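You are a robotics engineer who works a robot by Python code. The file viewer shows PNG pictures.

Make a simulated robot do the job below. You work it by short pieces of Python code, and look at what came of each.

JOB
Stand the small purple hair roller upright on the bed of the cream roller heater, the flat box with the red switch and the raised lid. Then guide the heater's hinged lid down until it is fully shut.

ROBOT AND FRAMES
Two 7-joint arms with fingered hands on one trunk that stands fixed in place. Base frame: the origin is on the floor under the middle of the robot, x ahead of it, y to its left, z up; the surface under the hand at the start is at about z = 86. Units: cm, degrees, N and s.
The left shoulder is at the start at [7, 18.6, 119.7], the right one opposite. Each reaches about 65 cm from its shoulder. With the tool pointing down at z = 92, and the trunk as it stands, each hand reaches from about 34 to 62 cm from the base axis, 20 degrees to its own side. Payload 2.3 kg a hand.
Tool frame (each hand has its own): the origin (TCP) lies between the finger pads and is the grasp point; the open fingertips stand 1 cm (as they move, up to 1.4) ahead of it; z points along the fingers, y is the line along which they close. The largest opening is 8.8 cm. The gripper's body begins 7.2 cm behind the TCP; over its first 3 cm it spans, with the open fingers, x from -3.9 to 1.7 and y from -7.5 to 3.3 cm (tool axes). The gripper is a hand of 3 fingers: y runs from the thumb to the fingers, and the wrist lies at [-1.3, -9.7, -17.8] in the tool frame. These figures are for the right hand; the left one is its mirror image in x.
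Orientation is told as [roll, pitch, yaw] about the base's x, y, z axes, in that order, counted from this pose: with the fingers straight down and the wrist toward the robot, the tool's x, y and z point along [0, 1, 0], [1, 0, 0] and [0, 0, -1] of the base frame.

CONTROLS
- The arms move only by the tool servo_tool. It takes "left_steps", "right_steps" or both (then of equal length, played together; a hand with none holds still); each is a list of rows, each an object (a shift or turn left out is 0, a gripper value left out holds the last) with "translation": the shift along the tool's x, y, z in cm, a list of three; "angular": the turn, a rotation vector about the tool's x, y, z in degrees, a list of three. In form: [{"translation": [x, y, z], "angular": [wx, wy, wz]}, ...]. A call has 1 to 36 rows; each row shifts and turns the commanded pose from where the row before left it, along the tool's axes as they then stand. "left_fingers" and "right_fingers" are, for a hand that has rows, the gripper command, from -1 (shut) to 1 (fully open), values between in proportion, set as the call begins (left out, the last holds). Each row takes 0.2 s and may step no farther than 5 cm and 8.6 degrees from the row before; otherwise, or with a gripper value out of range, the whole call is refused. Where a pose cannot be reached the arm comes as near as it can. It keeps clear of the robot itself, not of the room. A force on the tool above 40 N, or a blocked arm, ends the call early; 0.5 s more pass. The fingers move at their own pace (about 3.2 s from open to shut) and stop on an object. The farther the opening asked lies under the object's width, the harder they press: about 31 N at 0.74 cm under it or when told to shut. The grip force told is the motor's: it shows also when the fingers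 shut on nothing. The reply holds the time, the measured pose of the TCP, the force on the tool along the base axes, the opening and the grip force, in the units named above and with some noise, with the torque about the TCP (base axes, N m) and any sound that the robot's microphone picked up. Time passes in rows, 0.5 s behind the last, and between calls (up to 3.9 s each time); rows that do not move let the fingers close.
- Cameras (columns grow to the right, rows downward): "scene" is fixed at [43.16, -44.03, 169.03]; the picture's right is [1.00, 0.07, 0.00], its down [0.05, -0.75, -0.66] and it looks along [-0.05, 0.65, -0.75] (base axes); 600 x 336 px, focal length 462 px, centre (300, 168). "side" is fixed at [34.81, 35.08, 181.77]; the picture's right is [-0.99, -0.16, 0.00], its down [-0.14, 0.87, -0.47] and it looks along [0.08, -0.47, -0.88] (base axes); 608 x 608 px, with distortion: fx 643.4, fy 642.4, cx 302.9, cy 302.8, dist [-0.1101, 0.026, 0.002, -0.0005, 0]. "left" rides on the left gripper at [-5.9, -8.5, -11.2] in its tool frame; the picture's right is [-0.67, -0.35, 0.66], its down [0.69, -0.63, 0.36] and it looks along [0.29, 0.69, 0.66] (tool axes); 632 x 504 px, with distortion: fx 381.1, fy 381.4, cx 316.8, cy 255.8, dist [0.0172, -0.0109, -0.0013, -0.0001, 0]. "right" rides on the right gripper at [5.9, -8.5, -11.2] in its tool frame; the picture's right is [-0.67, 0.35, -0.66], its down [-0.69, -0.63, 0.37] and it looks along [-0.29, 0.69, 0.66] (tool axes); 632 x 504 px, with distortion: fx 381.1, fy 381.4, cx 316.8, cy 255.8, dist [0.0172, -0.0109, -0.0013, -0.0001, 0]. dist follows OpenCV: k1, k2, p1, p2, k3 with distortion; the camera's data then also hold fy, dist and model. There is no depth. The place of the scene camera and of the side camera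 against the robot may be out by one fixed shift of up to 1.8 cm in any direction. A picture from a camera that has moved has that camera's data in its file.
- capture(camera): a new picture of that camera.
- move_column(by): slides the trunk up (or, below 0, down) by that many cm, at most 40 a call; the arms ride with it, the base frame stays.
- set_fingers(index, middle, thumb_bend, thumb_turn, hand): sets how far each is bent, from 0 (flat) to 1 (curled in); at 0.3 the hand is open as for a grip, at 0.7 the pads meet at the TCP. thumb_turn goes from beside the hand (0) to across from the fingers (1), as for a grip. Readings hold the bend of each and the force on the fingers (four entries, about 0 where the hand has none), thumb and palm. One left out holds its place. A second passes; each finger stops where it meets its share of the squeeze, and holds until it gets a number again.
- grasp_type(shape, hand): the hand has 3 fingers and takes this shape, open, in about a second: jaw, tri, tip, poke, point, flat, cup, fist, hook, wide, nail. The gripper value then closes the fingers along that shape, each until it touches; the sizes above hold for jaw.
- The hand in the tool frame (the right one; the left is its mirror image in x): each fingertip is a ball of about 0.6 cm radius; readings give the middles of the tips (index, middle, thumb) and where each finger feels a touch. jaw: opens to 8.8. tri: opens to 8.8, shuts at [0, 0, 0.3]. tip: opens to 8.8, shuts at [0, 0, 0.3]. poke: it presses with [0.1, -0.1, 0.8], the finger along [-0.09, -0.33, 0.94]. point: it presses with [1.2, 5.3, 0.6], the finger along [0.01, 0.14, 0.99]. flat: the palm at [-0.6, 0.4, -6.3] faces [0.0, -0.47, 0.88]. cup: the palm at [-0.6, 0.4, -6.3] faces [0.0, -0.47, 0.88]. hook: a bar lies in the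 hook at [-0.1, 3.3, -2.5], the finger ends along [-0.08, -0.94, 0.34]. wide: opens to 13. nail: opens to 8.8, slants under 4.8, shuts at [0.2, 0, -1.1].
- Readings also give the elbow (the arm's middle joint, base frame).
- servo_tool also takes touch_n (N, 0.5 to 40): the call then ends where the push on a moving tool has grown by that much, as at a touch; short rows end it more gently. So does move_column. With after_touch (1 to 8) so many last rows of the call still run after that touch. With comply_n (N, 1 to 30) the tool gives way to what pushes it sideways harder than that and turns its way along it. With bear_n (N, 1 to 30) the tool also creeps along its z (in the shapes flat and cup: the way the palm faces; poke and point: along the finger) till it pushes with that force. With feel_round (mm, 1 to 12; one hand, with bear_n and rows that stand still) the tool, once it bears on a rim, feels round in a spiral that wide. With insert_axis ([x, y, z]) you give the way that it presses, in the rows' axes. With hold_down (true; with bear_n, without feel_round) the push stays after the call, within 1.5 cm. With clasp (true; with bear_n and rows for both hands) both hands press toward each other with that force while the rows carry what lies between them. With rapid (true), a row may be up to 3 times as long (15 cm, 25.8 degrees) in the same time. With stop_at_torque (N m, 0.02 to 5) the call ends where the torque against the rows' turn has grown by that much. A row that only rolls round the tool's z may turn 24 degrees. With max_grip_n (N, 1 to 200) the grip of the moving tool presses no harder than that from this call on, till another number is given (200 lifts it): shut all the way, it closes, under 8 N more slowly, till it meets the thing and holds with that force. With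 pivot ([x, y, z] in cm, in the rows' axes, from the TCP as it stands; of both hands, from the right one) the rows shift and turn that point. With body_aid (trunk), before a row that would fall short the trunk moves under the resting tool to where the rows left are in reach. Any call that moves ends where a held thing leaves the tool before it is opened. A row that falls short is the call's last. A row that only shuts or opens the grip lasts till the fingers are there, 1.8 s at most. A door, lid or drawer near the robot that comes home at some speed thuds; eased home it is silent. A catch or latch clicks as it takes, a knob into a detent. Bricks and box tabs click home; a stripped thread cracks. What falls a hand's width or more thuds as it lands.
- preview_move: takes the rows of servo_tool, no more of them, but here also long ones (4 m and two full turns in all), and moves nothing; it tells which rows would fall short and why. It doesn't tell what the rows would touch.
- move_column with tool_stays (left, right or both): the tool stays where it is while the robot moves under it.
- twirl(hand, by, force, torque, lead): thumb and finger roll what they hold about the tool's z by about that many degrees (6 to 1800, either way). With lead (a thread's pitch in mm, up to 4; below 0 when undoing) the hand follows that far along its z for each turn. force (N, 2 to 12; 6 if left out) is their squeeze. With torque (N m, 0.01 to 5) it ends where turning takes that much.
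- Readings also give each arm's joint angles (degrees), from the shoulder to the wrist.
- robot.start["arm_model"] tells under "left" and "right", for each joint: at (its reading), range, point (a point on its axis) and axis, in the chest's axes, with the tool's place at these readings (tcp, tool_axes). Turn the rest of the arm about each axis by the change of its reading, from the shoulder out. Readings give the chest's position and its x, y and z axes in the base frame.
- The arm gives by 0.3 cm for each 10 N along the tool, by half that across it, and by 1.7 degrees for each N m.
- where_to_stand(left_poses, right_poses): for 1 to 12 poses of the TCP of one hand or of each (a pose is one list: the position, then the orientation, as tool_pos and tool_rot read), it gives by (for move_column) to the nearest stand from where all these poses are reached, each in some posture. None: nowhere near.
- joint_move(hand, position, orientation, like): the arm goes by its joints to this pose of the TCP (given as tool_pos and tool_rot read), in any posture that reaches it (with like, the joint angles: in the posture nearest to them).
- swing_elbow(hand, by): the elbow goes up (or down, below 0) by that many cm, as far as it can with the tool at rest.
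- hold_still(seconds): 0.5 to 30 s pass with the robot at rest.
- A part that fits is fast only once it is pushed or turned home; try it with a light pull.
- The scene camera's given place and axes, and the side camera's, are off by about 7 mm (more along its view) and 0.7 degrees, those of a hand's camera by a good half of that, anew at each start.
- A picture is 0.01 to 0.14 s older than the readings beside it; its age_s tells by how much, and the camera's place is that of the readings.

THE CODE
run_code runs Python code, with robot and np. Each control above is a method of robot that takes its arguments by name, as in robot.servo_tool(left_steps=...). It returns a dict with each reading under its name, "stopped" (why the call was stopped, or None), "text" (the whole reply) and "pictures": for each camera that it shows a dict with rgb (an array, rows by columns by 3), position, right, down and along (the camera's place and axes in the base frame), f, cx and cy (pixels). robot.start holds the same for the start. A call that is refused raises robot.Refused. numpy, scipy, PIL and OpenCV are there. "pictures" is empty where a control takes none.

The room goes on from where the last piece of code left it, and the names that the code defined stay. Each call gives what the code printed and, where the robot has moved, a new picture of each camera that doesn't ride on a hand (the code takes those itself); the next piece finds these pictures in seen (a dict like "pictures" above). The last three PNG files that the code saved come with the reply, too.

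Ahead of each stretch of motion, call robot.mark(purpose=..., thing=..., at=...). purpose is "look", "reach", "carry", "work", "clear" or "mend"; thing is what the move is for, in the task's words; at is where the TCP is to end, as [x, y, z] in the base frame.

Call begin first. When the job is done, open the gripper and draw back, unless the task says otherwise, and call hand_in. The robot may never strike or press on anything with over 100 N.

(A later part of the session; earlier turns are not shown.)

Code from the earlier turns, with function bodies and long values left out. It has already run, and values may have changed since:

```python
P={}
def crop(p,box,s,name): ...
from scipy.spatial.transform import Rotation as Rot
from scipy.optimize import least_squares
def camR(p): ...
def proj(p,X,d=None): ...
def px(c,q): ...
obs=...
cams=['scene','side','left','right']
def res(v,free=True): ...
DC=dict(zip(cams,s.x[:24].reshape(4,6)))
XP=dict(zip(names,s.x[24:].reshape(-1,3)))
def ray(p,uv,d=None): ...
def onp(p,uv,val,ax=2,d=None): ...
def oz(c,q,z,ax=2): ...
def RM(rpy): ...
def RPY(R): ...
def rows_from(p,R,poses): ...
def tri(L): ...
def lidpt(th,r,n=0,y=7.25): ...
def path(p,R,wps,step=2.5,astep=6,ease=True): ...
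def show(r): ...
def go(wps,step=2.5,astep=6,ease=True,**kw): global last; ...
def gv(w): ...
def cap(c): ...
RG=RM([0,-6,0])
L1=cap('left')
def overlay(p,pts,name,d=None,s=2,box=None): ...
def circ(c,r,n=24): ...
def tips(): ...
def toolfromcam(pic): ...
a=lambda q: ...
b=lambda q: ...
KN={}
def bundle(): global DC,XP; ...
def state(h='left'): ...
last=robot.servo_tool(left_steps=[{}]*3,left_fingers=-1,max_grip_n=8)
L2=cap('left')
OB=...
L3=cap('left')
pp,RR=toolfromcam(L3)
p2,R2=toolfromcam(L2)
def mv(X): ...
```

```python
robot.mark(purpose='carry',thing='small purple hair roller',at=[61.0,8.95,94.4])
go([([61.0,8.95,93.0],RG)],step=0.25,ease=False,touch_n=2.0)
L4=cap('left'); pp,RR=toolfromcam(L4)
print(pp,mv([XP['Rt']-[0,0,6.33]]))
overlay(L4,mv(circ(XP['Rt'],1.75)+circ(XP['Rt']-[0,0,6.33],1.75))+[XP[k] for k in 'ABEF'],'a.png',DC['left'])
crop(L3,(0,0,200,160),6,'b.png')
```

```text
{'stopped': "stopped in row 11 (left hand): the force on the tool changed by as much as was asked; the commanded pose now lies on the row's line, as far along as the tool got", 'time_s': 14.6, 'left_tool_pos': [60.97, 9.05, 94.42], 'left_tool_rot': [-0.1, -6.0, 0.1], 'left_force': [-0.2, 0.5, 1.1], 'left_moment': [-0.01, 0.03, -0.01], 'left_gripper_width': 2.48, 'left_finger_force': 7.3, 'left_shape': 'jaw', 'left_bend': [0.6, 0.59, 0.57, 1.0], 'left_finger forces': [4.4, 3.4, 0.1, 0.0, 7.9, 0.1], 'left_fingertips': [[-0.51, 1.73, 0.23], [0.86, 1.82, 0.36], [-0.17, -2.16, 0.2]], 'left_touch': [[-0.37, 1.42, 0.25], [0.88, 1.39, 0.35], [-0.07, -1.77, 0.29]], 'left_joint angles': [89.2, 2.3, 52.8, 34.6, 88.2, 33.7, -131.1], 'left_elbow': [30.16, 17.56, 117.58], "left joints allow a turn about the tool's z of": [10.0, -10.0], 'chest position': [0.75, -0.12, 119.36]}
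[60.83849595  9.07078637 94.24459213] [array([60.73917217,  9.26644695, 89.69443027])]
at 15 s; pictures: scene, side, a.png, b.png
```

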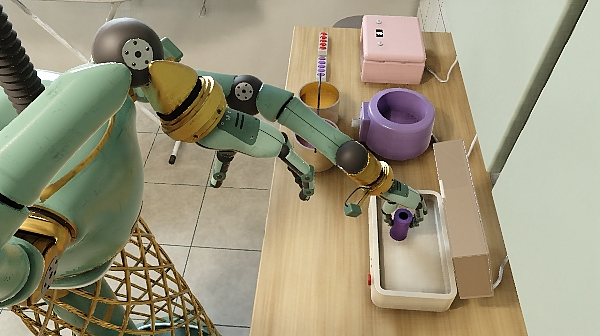

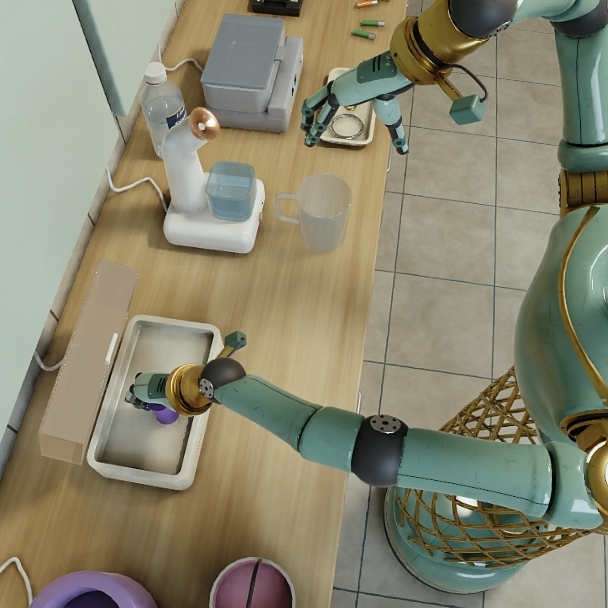

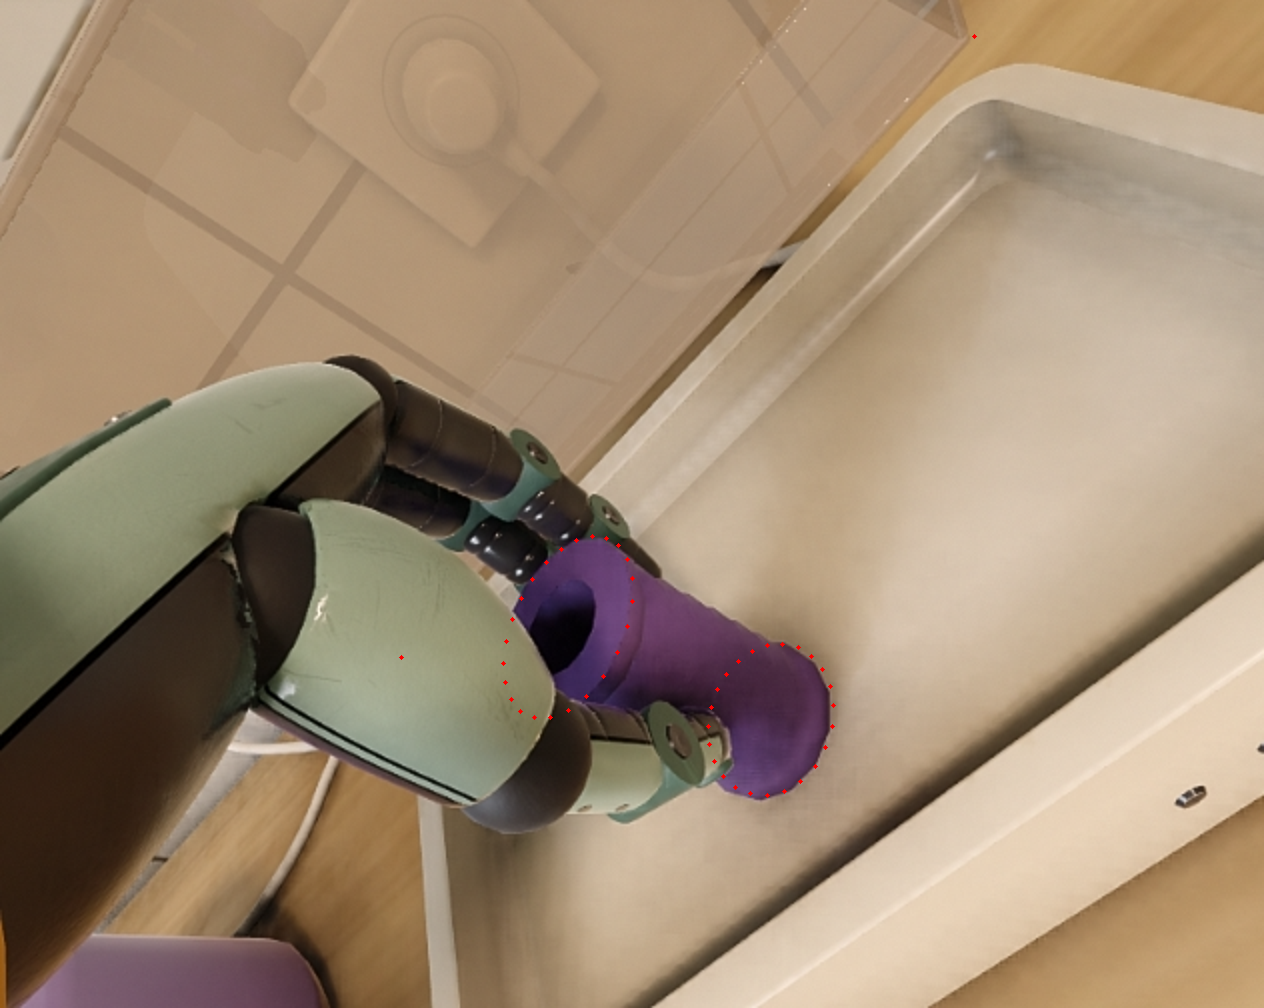

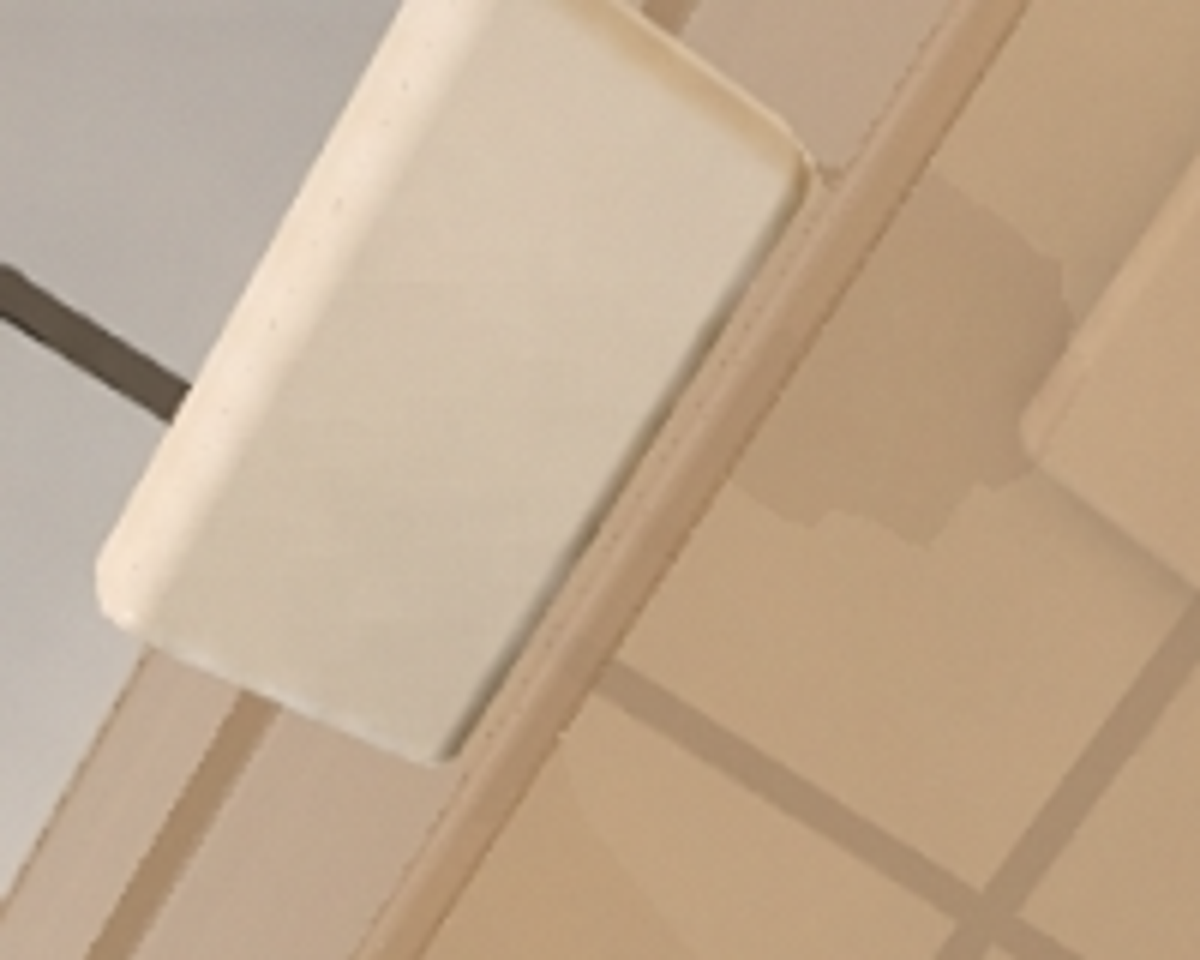

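```python
OB+=[('E','left',L3,np.array([1002,104])/2,2),('E','left',L4,np.array([969,38])/2,2),('T1','left',L3,np.array([103,603])/6,5),
('U1','left',L3,np.array([440,768])/6,4),('U1','left',L1,b((272,155)),1.2),('U1','left',P['left'],px('left',(478,246)),.8),
('U2','left',L3,np.array([815,170])/6,4),('U2','left',L1,b((359,17)),1.2),('U2','left',P['left'],px('left',(598,112)),.8)]
bundle()
H=(XP['E']+XP['F'])/2; d=(XP['A']+XP['C'])/2-H; TH=np.degrees(np.arctan2(d[2],-d[0])); print(H,TH)
def rn(X,th=None):
    d=X-H; t=np.radians(TH if th is None else th); return round(-d[0]*np.cos(t)+d[2]*np.sin(t),2),round(d[0]*np.sin(t)+d[2]*np.cos(t),2)
for k in ['A','B','C','D','T1','T2','U1','U2']: print(k,rn(XP[k]))
pre=lidpt(TH,18.6,0.35,6.9); print(pre)
W=[([60.85,9.05,98.3],RG),([58.3,8.3,103.5],RM([0,-12,0])),([59.3,7.4,109.8],RM([0,-22,0])),(pre,RM([0,-26,0]))]
p,R=state()
pv=robot.preview_move(left_steps=rows_from(p,R,path(p,R,W,2.0))); print(pv['text'])
if pv['text'].startswith('every row'):
    robot.mark(purpose='clear',thing='small purple hair roller',at=[60.85,9.05,98.3])
    last=robot.servo_tool(left_steps=[{}]*5+rows_from(p,R,path(p,R,W[:1],1.3)),left_fingers=gv(5.4)); show(last)
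    L5=cap('left')
    if last['stopped'] is None:
        robot.mark(purpose='reach',thing="heater's hinged lid",at=[float(x) for x in lidpt(TH,15.7,0.35,6.9)])
        go(W[1:],step=2.0,left_fingers=gv(3.0))
    L6=cap('left')
    overlay(L6,[XP[k] for k in ['A','C','D','E','T1','T2','U1','U2']]+tips(),'a.png',DC['left'])
    crop(cap('scene'),(300,90,530,330),4,'b.png')
    overlay(L5,circ([60.8,9.25,96.08],1.75)+circ([60.8,9.25,89.75],1.75),'c.png',DC['left'])
```

```text
26.71462562222617
A [ 65.63  19.39 105.84]
B [ 70.68  19.4  107.89]
C [ 65.51  -5.41 105.89]
D [ 70.49  -5.41 107.99]
E [70.56 -5.39 92.03]
F [70.46 19.41 92.28]
L1 [55.24  2.1  88.56]
L2 [55.27  3.59 88.56]
Rt [40.25  8.4  91.93]
T1 [ 65.15   8.96 107.75]
T2 [ 65.09   5.2  107.89]
U1 [ 65.55   8.99 106.23]
U2 [ 65.55   5.04 106.21]
{'scene': array([ 0.43, -0.5 , -0.67,  0.01, -0.46,  0.17]), 'side': array([-0.19,  0.3 , -0.57,  0.28,  0.57, -0.27]), 'left': array([ 0.46,  0.18,  0.01, -0.01,  0.18, -0.25]), 'right': array([-0.08,  0.35,  0.93,  0.35,  0.04,  0.26])}
[('C', 'scene', array([-1.1,  0.4])), ('D', 'scene', array([ 0. , -0.9])), ('D', 'right', array([-0.1,  1.4])), ('T1', 'side', array([-0.1, -1.2]))]
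[70.50558665  7.00912814 92.15648506] 70.20523314277517
A (np.float64(14.53), np.float64(0.05))
B (np.float64(14.74), np.float64(5.49))
C (np.float64(14.62), np.float64(-0.05))
D (np.float64(14.91), np.float64(5.35))
T1 (np.float64(16.49), np.float64(0.24))
T2 (np.float64(16.64), np.float64(0.24))
U1 (np.float64(14.92), np.float64(0.1))
U2 (np.float64(14.9), np.float64(0.1))
[ 64.53597886   6.9        109.77597094]
every row is in reach
left fingertips at the last pose, as now bent (base frame): [[66.0, 6.4, 110.3], [66.1, 7.8, 110.3], [62.4, 6.8, 108.6]]
{'stopped': None, 'time_s': 18.3, 'left_tool_pos': [60.66, 8.99, 98.45], 'left_tool_rot': [-0.1, -6.0, 0.1], 'left_force': [0.3, -0.4, 0.2], 'left_moment': [-0.02, 0.01, -0.04], 'left_gripper_width': 5.5, 'left_finger_force': 0.0, 'left_shape': 'jaw', 'left_bend': [0.46, 0.45, 0.45, 0.99], 'left_finger forces': [0.0, 0.0, 0.0, 0.0, 0.0, 0.0], 'left_fingertips': [[-0.53, 3.18, 0.25], [0.91, 3.25, 0.32], [-0.01, -3.33, 0.28]], 'left_joint angles': [97.6, 5.9, 52.7, 44.9, 87.6, 37.5, -127.3], 'left_elbow': [29.97, 19.06, 121.08], "left joints allow a turn about the tool's z of": [10.0, -20.0], 'chest position': [0.76, -0.09, 119.37]}
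{'stopped': None, 'time_s': 20.9, 'left_tool_pos': [64.92, 6.73, 109.81], 'left_tool_rot': [0.1, -25.6, 0.2], 'left_force': [0.6, -0.1, 0.3], 'left_moment': [-0.01, 0.0, 0.0], 'left_gripper_width': 2.86, 'left_finger_force': 0.0, 'left_shape': 'jaw', 'left_bend': [0.56, 0.57, 0.58, 1.0], 'left_finger forces': [0.0, 0.0, 0.0, 0.0, 0.0, 0.0], 'left_fingertips': [[-0.52, 2.07, 0.3], [0.94, 2.1, 0.33], [0.04, -2.23, 0.37]], 'left_joint angles': [108.8, 2.3, 48.6, 46.6, 72.5, 33.1, -108.5], 'left_elbow': [29.0, 17.65, 125.25], "left joints allow a turn about the tool's z of": [10.0, -20.0], 'chest position': [0.81, -0.14, 119.37]}
at 21 s; pictures: scene, side, a.png, b.png, c.png
```

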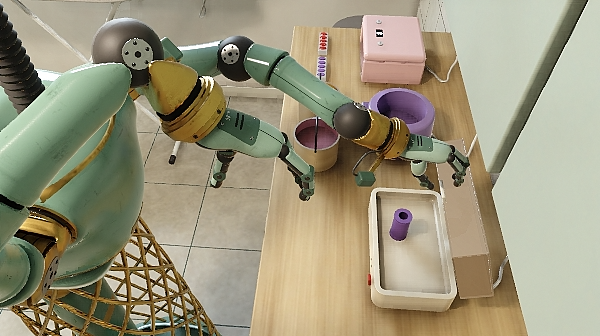

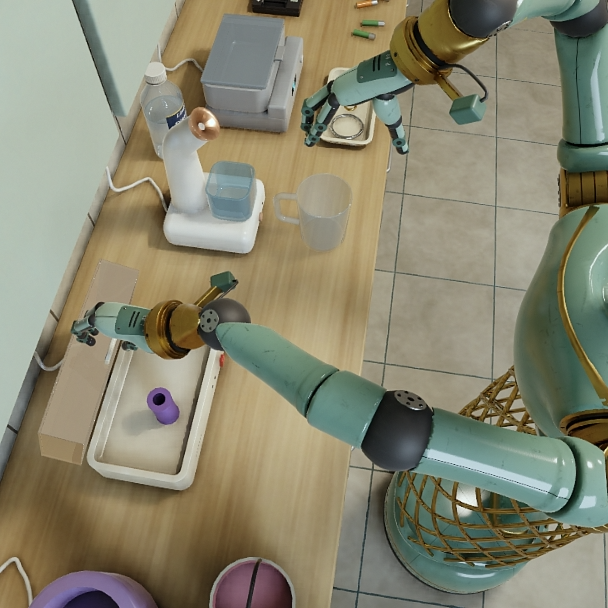

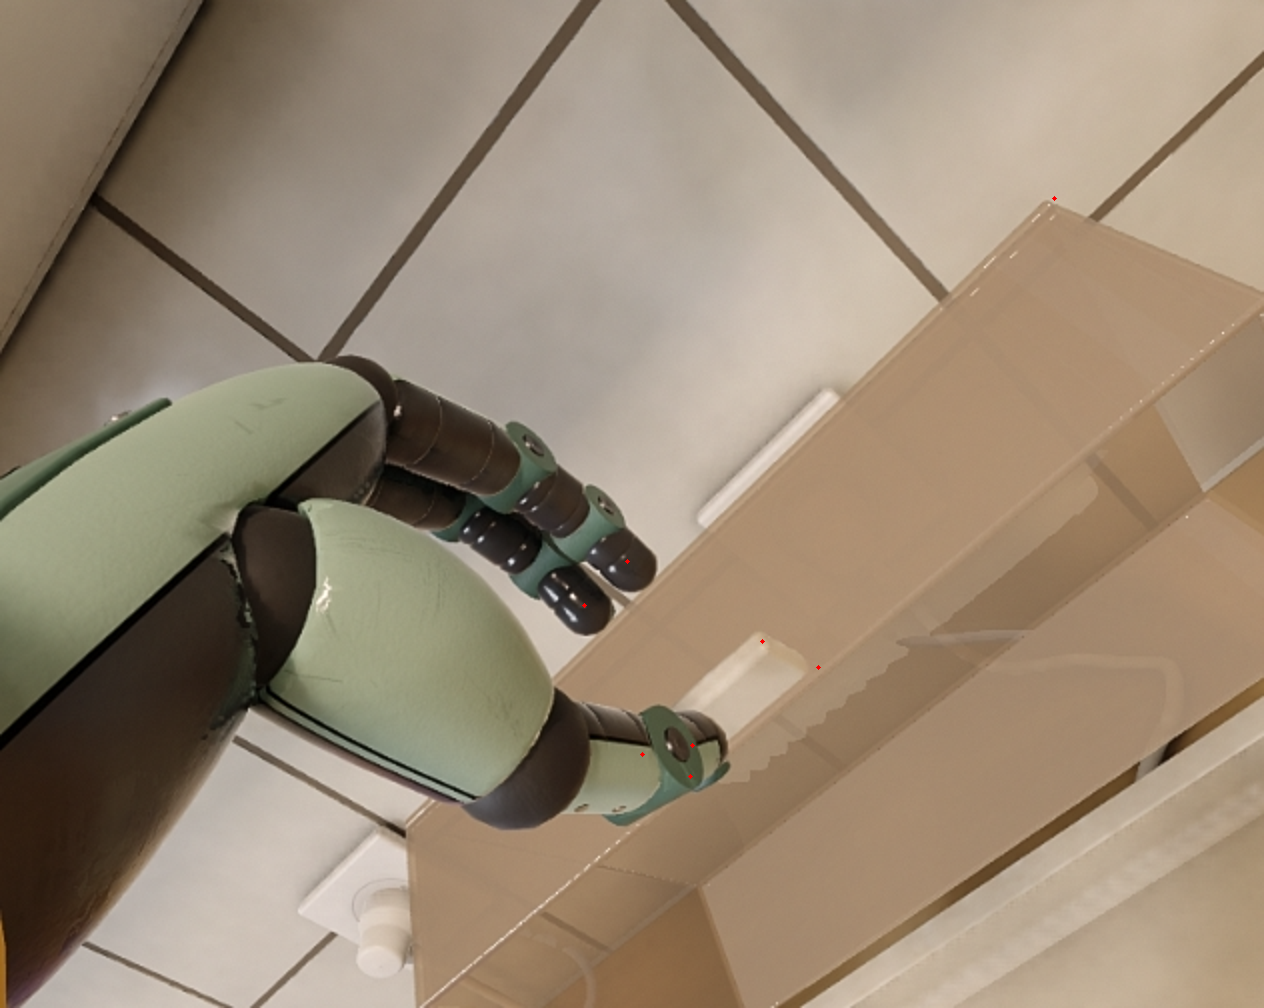

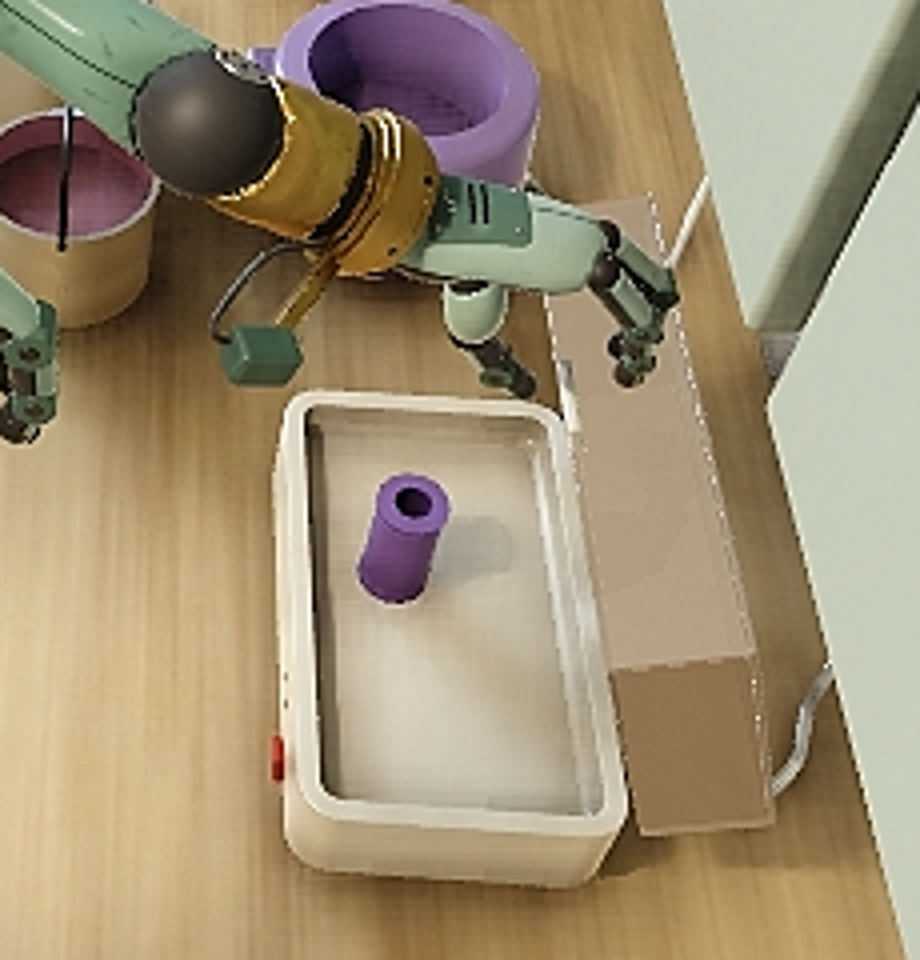

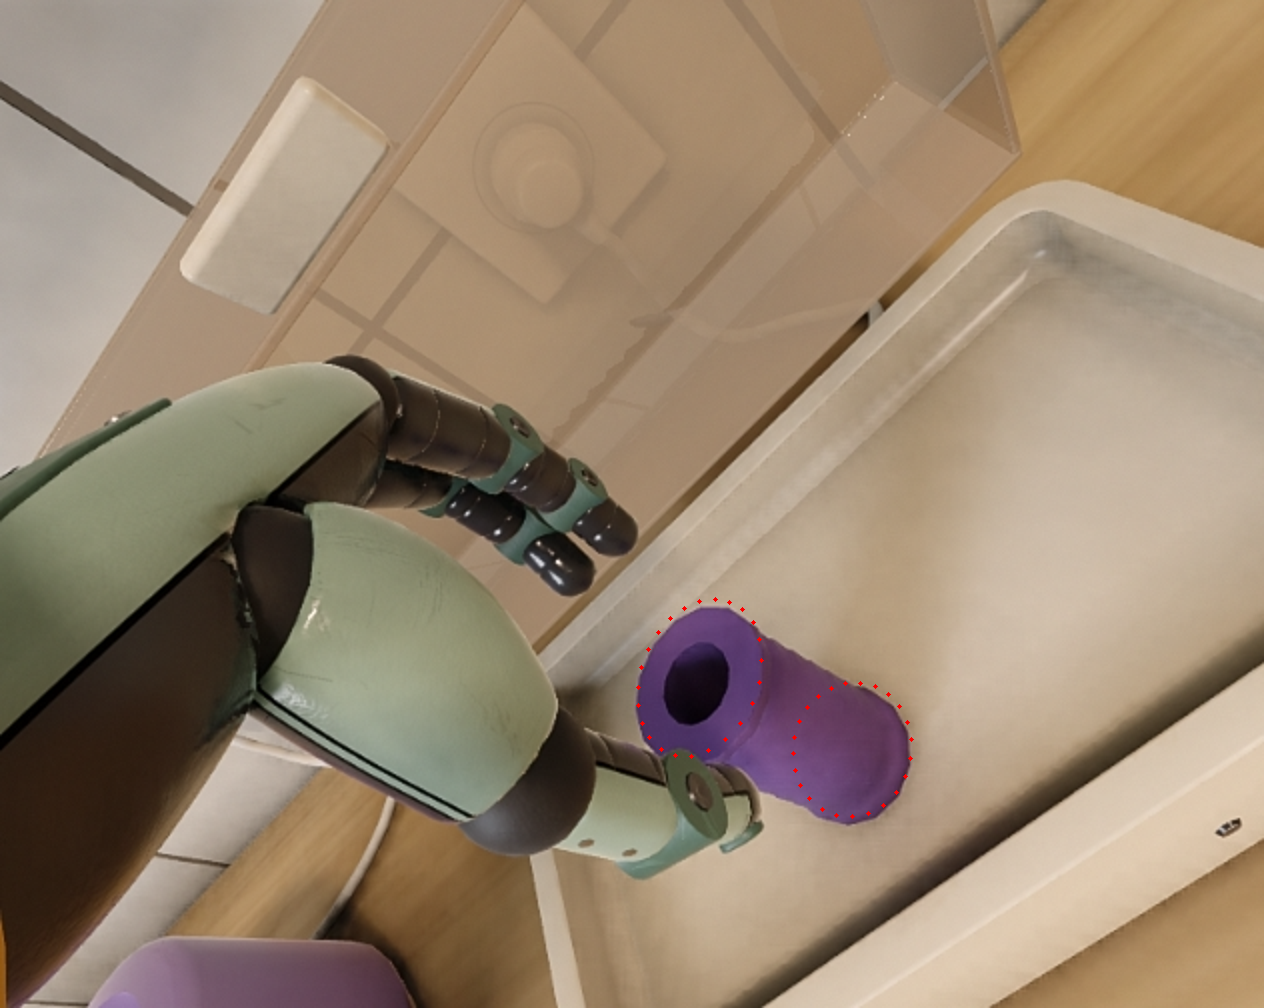

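```python
def capavg(n=8):
    L=[cap('left') for _ in range(n)]; q=dict(L[-1])
    q['position']=np.mean([l['position'] for l in L],0)
    M=np.mean([camR(l) for l in L],0); U,_,Vt=np.linalg.svd(M); M=U@Vt
    q['right'],q['down'],q['along']=M
    q['rgb']=np.mean([l['rgb'] for l in L],0).astype(np.uint8)
    return q
def state(h='left'): return toolfromcam(capavg(8))
L6=capavg(12); p,R=toolfromcam(L6); print(p,RPY(R))
OB+=[('T2','left',L6,np.array([762,636])/2,1.5),('U2','left',L6,np.array([811,667])/2,1.5),('D','left',L6,np.array([1047,200])/2,1.5),
('T1','left',L5,np.array([181,270])/2,3),('T2','left',L5,np.array([305,77])/2,3),('U1','left',L5,np.array([273,314])/2,3),('U2','left',L5,np.array([391,142])/2,3),('E','left',L5,np.array([1022,153])/2,2)]
KN['i6']=p+R@np.array(last['left_fingertips'][0]); KN['m6']=p+R@np.array(last['left_fingertips'][1])
OB+=[('i6','left',L6,np.array([630,564])/2,2),('m6','left',L6,np.array([586,608])/2,2)]
bundle()
H=(XP['E']+XP['F'])/2; d=(XP['A']+XP['C'])/2-H; TH=np.degrees(np.arctan2(d[2],-d[0])); print(H,TH)
for k in ['A','B','C','D','T1','T2','U1','U2']: print(k,rn(XP[k]))
def phi(th):
    s=np.clip((TH-th)/TH,0,1); return 26+(59-26)*(1-(1-s)**2)
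def lidpose(th,r=15.8,n=0.35):
    S=RM([0,-phi(th),0]); return lidpt(th,r,n,6.9)-S@np.array([0,-0.03,0.3]),S
poses=[lidpose(t) for t in np.linspace(TH,0,30)]
print(robot.preview_move(left_steps=rows_from(p,R,poses))['text'])
for z in (91.5,91.75,92):
    print(z,' -y inner', oz('scene',(740,858),z)[1],oz('side',(620,335),z)[1],oz('left',(1150,233),z)[1],' +y inner', oz('scene',(680,364),z)[1],oz('side',(470,913),z)[1],oz('left',(520,843),z)[1],'back outer', oz('side',(350,590),z)[0],oz('left',(680,441),z)[0],'front outer',oz('left',(1000,685),z)[0],onp(L2,(300,68),z,2,DC['left'])[0].round(2))
overlay(L6,[XP[k] for k in ['T1','T2','U1','U2']]+tips(),'a.png',DC['left'],5,(250,240,450,420))
```

```text
[ 64.83314435   6.80127354 109.86216737] [-1.64402078e-02 -2.54889670e+01  6.66232755e-02]
30.56121928798938
A [ 65.51  19.35 105.98]
B [ 70.56  19.37 108.02]
C [ 65.43  -5.48 106.  ]
D [ 70.41  -5.42 108.16]
E [70.44 -5.46 92.15]
F [70.32 19.37 92.4 ]
L1 [55.1   2.03 88.7 ]
L2 [55.13  3.52 88.7 ]
Rt [40.1   8.32 92.08]
T1 [ 65.03   8.91 107.89]
T2 [ 65.05   5.12 107.96]
U1 [ 65.42   8.94 106.36]
U2 [ 65.38   5.03 106.39]
{'scene': array([ 0.46, -0.52, -0.93, -0.02, -0.34,  0.17]), 'side': array([-0.18,  0.17, -0.73,  0.28,  0.51, -0.16]), 'left': array([ 0.44,  0.1 , -0.24,  0.12,  0.16, -0.22]), 'right': array([0.02, 0.45, 0.77, 0.33, 0.04, 0.26])}
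[('C', 'scene', array([-1.1,  0.5])), ('D', 'scene', array([ 0. , -1.3])), ('T1', 'side', array([-0. , -1.3])), ('T2', 'scene', array([0.5, 1.1]))]
[70.38157111  6.9553079  92.27405518] 70.29558949885848
A (np.float64(14.55), np.float64(0.04))
B (np.float64(14.76), np.float64(5.48))
C (np.float64(14.59), np.float64(-0.04))
D (np.float64(14.94), np.float64(5.39))
T1 (np.float64(16.51), np.float64(0.23))
T2 (np.float64(16.57), np.float64(0.27))
U1 (np.float64(14.93), np.float64(0.08))
U2 (np.float64(14.98), np.float64(0.05))
every row is in reach
left fingertips at the last pose, as now bent (base frame): [[55.7, 6.5, 94.3], [55.7, 7.9, 94.3], [53.5, 7.0, 90.6]]
91.5  -y inner -4.32 -4.82 -4.8  +y inner 18.66 18.36 18.65 back outer 70.33 70.31 front outer 55.1 57.65
91.75  -y inner -4.44 -4.71 -4.66  +y inner 18.46 18.41 18.65 back outer 70.23 70.06 front outer 54.95 56.87
92  -y inner -4.57 -4.6 -4.51  +y inner 18.26 18.46 18.65 back outer 70.14 69.81 front outer 54.79 56.09
at 21 s; pictures: scene, side, a.png
```

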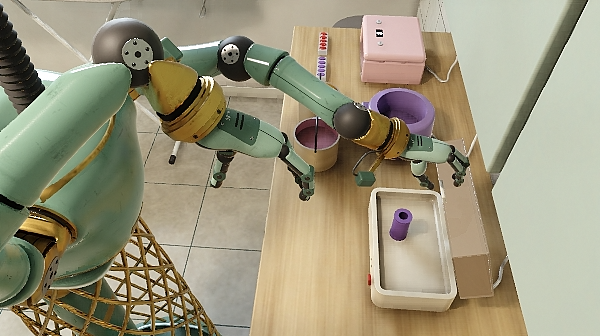

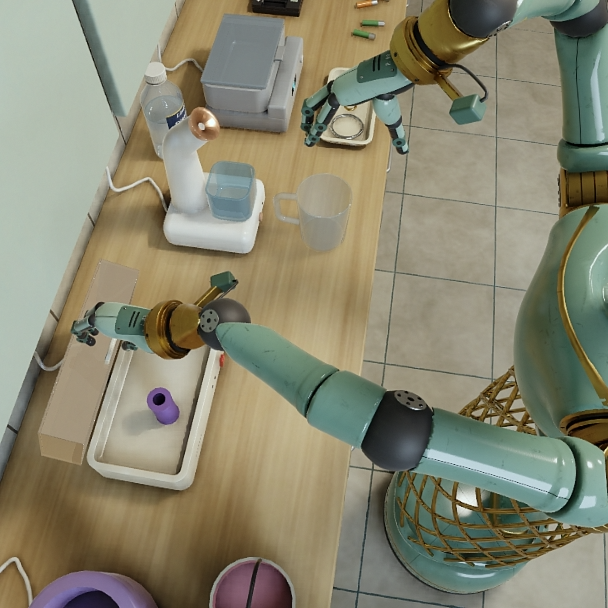

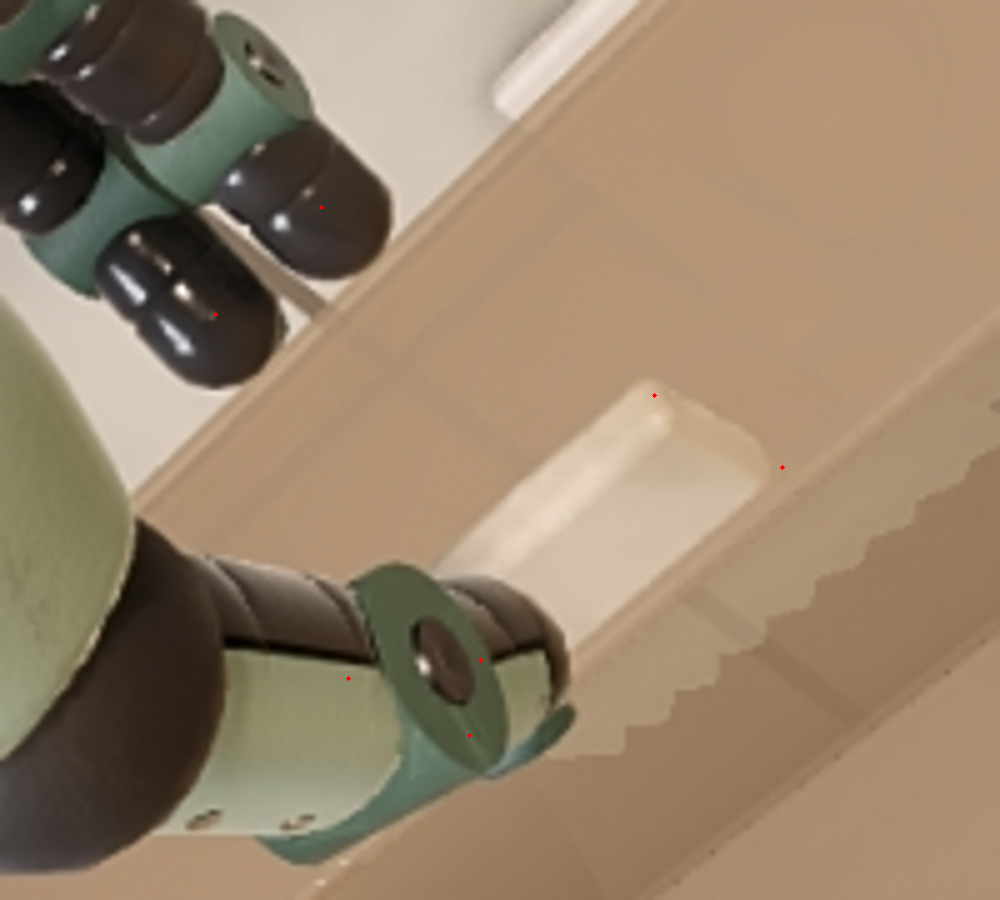

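```python
g=lidpose(TH,15.7)
robot.mark(purpose='reach',thing="heater's hinged lid",at=[float(x) for x in g[0]])
go([g],step=0.6,touch_n=3)
if last['stopped'] is None:
    last=robot.servo_tool(left_steps=[{}]*2,left_fingers=-1,max_grip_n=5); show(last)
L7=capavg(10); p,R=toolfromcam(L7); print(g[0],p,RPY(R)); print([rn(t) for t in tips()])
overlay(L7,[XP[k] for k in ['A','B','C','D','T1','T2','U1','U2']]+tips(),'a.png',DC['left'])
crop(cap('scene'),(380,130,500,240),8,'b.png')
```

```text
{'stopped': None, 'time_s': 22.8, 'left_tool_pos': [65.33, 6.9, 107.41], 'left_tool_rot': [0.1, -26.1, 0.1], 'left_force': [-0.4, 1.3, 0.0], 'left_moment': [-0.03, 0.01, -0.02], 'left_gripper_width': 2.86, 'left_finger_force': 0.1, 'left_shape': 'jaw', 'left_bend': [0.56, 0.57, 0.58, 1.0], 'left_finger forces': [0.0, 0.1, 0.0, 0.0, 0.0, 0.0], 'left_fingertips': [[-0.52, 2.07, 0.3], [0.94, 2.1, 0.33], [0.04, -2.23, 0.37]], 'left_joint angles': [105.1, 1.3, 46.5, 44.8, 67.9, 30.7, -103.3], 'left_elbow': [29.5, 17.39, 124.11], "left joints allow a turn about the tool's z of": [10.0, -20.0], 'chest position': [0.77, -0.12, 119.36]}
{'stopped': None, 'time_s': 24.5, 'left_tool_pos': [65.36, 6.9, 107.36], 'left_tool_rot': [0.0, -26.0, 0.1], 'left_force': [0.3, -1.1, -0.7], 'left_mean force': [-0.01, -0.21, 0.22], 'left_moment': [-0.01, 0.01, -0.01], 'left_gripper_width': 0.24, 'left_finger_force': 5.1, 'left_shape': 'jaw', 'left_bend': [0.68, 0.68, 0.7, 1.0], 'left_finger forces': [3.4, 1.7, 0.0, 0.0, 5.5, 0.0], 'left_fingertips': [[-0.51, 0.83, 0.25], [0.93, 0.76, 0.32], [-0.08, -0.74, 0.28]], 'left_touch': [[-0.52, 0.34, 0.33], [0.88, 0.49, 0.34], [-0.02, -0.17, 0.29]], 'left_joint angles': [105.1, 1.3, 46.5, 44.8, 67.9, 30.7, -103.3], 'left_elbow': [29.5, 17.39, 124.11], "left joints allow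 a turn about the tool's z of": [10.0, -20.0], 'chest position': [0.81, -0.11, 119.36]}
[ 65.31299584   6.9        107.45553335] [ 65.2886684    6.8836218  107.32016178] [  0.11837202 -26.11003622   0.04770434]
[(np.float64(15.73), np.float64(1.13)), (np.float64(15.65), np.float64(1.07)), (np.float64(15.52), np.float64(-0.43))]
at 24 s; pictures: scene, side, a.png, b.png
```

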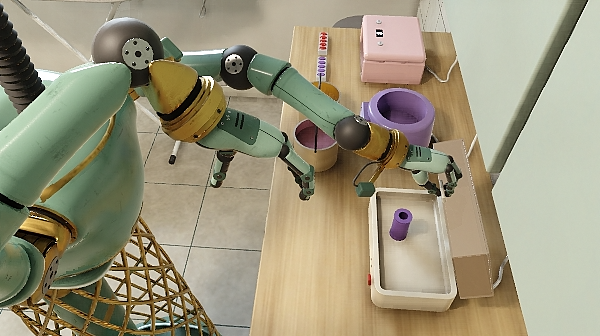

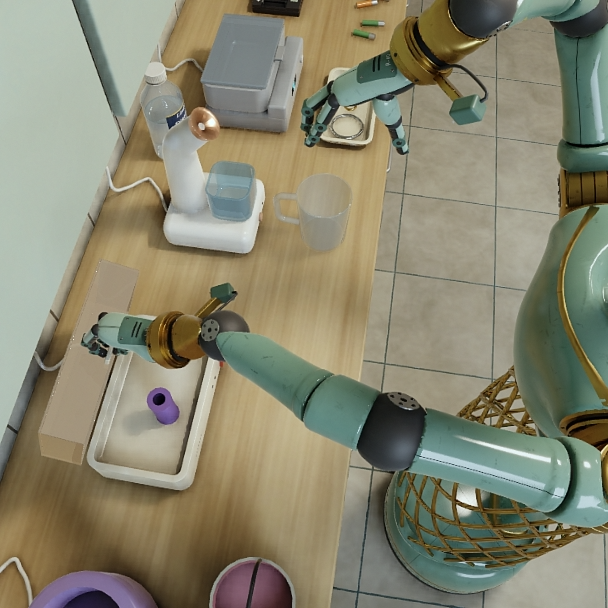

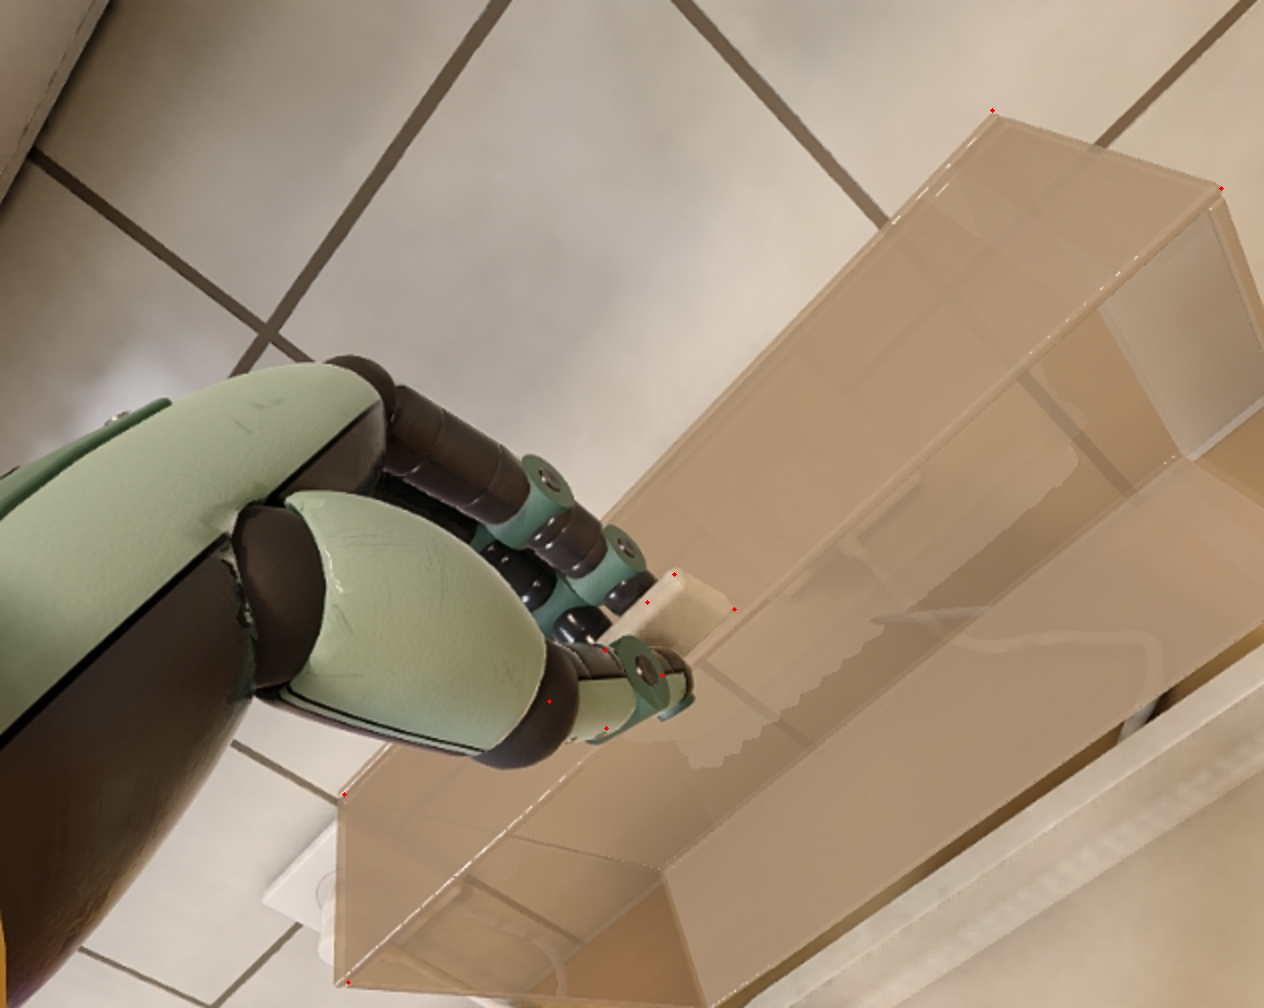

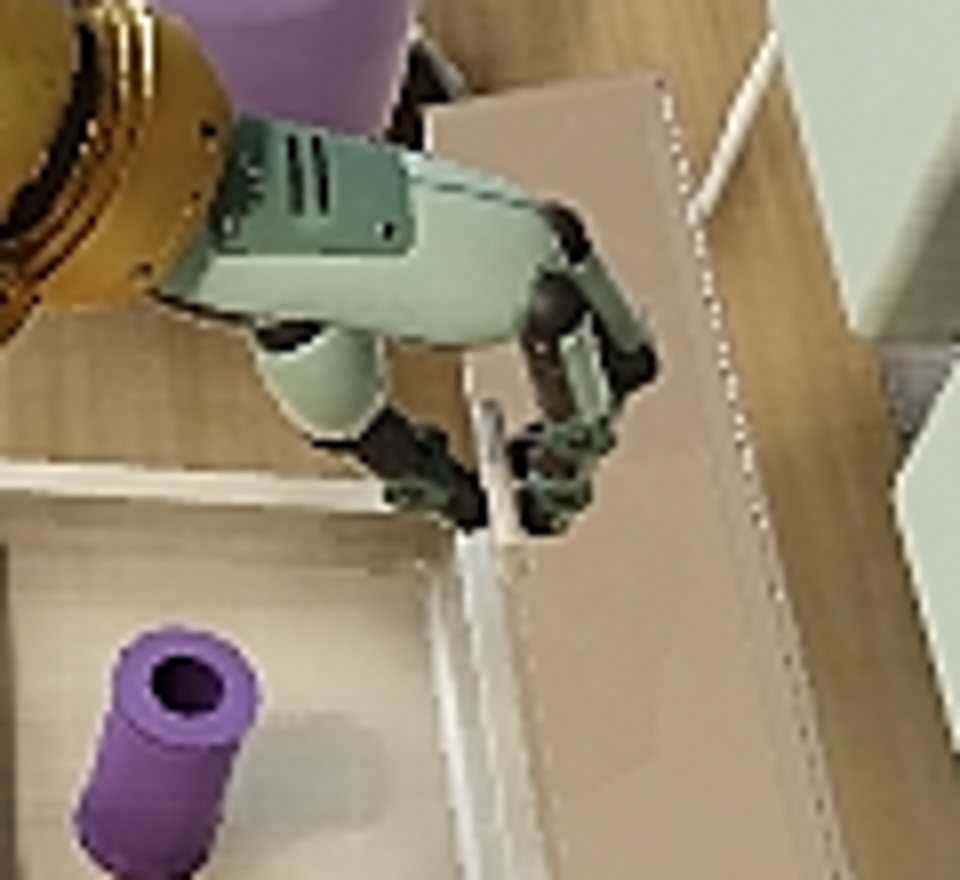

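```python
def phi(th):
    s=np.clip((TH-th)/TH,0,1); return 26+(61-26)*(1-(1-s)**2)
def rr(th): return np.interp(th,[0,20,TH],[15.9,15.72,15.62])
robot.mark(purpose='work',thing="heater's hinged lid",at=[float(x) for x in lidpose(0,15.9)[0]])
u=np.arange(1,29)/28; u=0.6*u+0.4*(3*u**2-2*u**3)
poses=[lidpose(t,rr(t),0.33) for t in TH+(20-TH)*u]
p,R=state()
last=robot.servo_tool(left_steps=rows_from(p,R,poses),touch_n=7); show(last)
def lidmodel(th):
    return [lidpt(th,*rn(XP[k]),XP[k][1]) for k in ['A','B','C','D','E','F','T1','T2','U1','U2']]+[XP['L1'],XP['L2']]
def report():
    L=capavg(10); p,R=toolfromcam(L); q=p+R@np.array([0,0,0.3])-H
    th=np.degrees(np.arctan2(q[2],-q[0]))-np.degrees(0.33/15.7); print(p,RPY(R),'theta',th,[tuple(map(float,rn(t,th))) for t in tips()])
    overlay(L,lidmodel(th)+tips(),'a.png',DC['left'])
    overlay(cap('scene'),lidmodel(th),'b.png',DC['scene'],4,(220,130,500,330))
    return L,th
L8,th=report()
print([l for l in last['text'].split('\n') if not l.startswith(('left','right','chest','trunk'))])
```

```text
{'stopped': None, 'time_s': 30.8, 'left_tool_pos': [55.29, 7.02, 98.06], 'left_tool_rot': [0.3, -58.1, -0.7], 'left_force': [0.8, -2.2, 0.0], 'left_moment': [-0.01, 0.0, 0.03], 'left_gripper_width': 0.34, 'left_finger_force': 5.1, 'left_shape': 'jaw', 'left_bend': [0.69, 0.68, 0.69, 1.0], 'left_finger forces': [4.2, 1.6, 0.0, 0.0, 5.1, 0.0], 'left_fingertips': [[-0.51, 0.83, 0.25], [0.93, 0.76, 0.32], [0.13, -0.71, 0.21]], 'left_touch': [[-0.43, 0.39, 0.53], [0.91, 0.4, 0.5], [0.12, -0.31, 0.1]], 'left_joint angles': [87.1, 8.6, 37.5, 85.7, -12.2, 87.0, -36.2], 'left_elbow': [29.96, 20.6, 116.66], "left joints allow a turn about the tool's z of": [140.0, -310.0], 'chest position': [0.51, -0.27, 119.31]}
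[55.24862262  6.98831749 98.25280915] [  0.32245837 -58.21188517  -0.63320367] theta 20.162697617785323 [(15.86, 1.16), (15.8, 1.08), (16.2, -0.34)]
['time_s: 30.8']
at 31 s; pictures: scene, side, a.png, b.png
```

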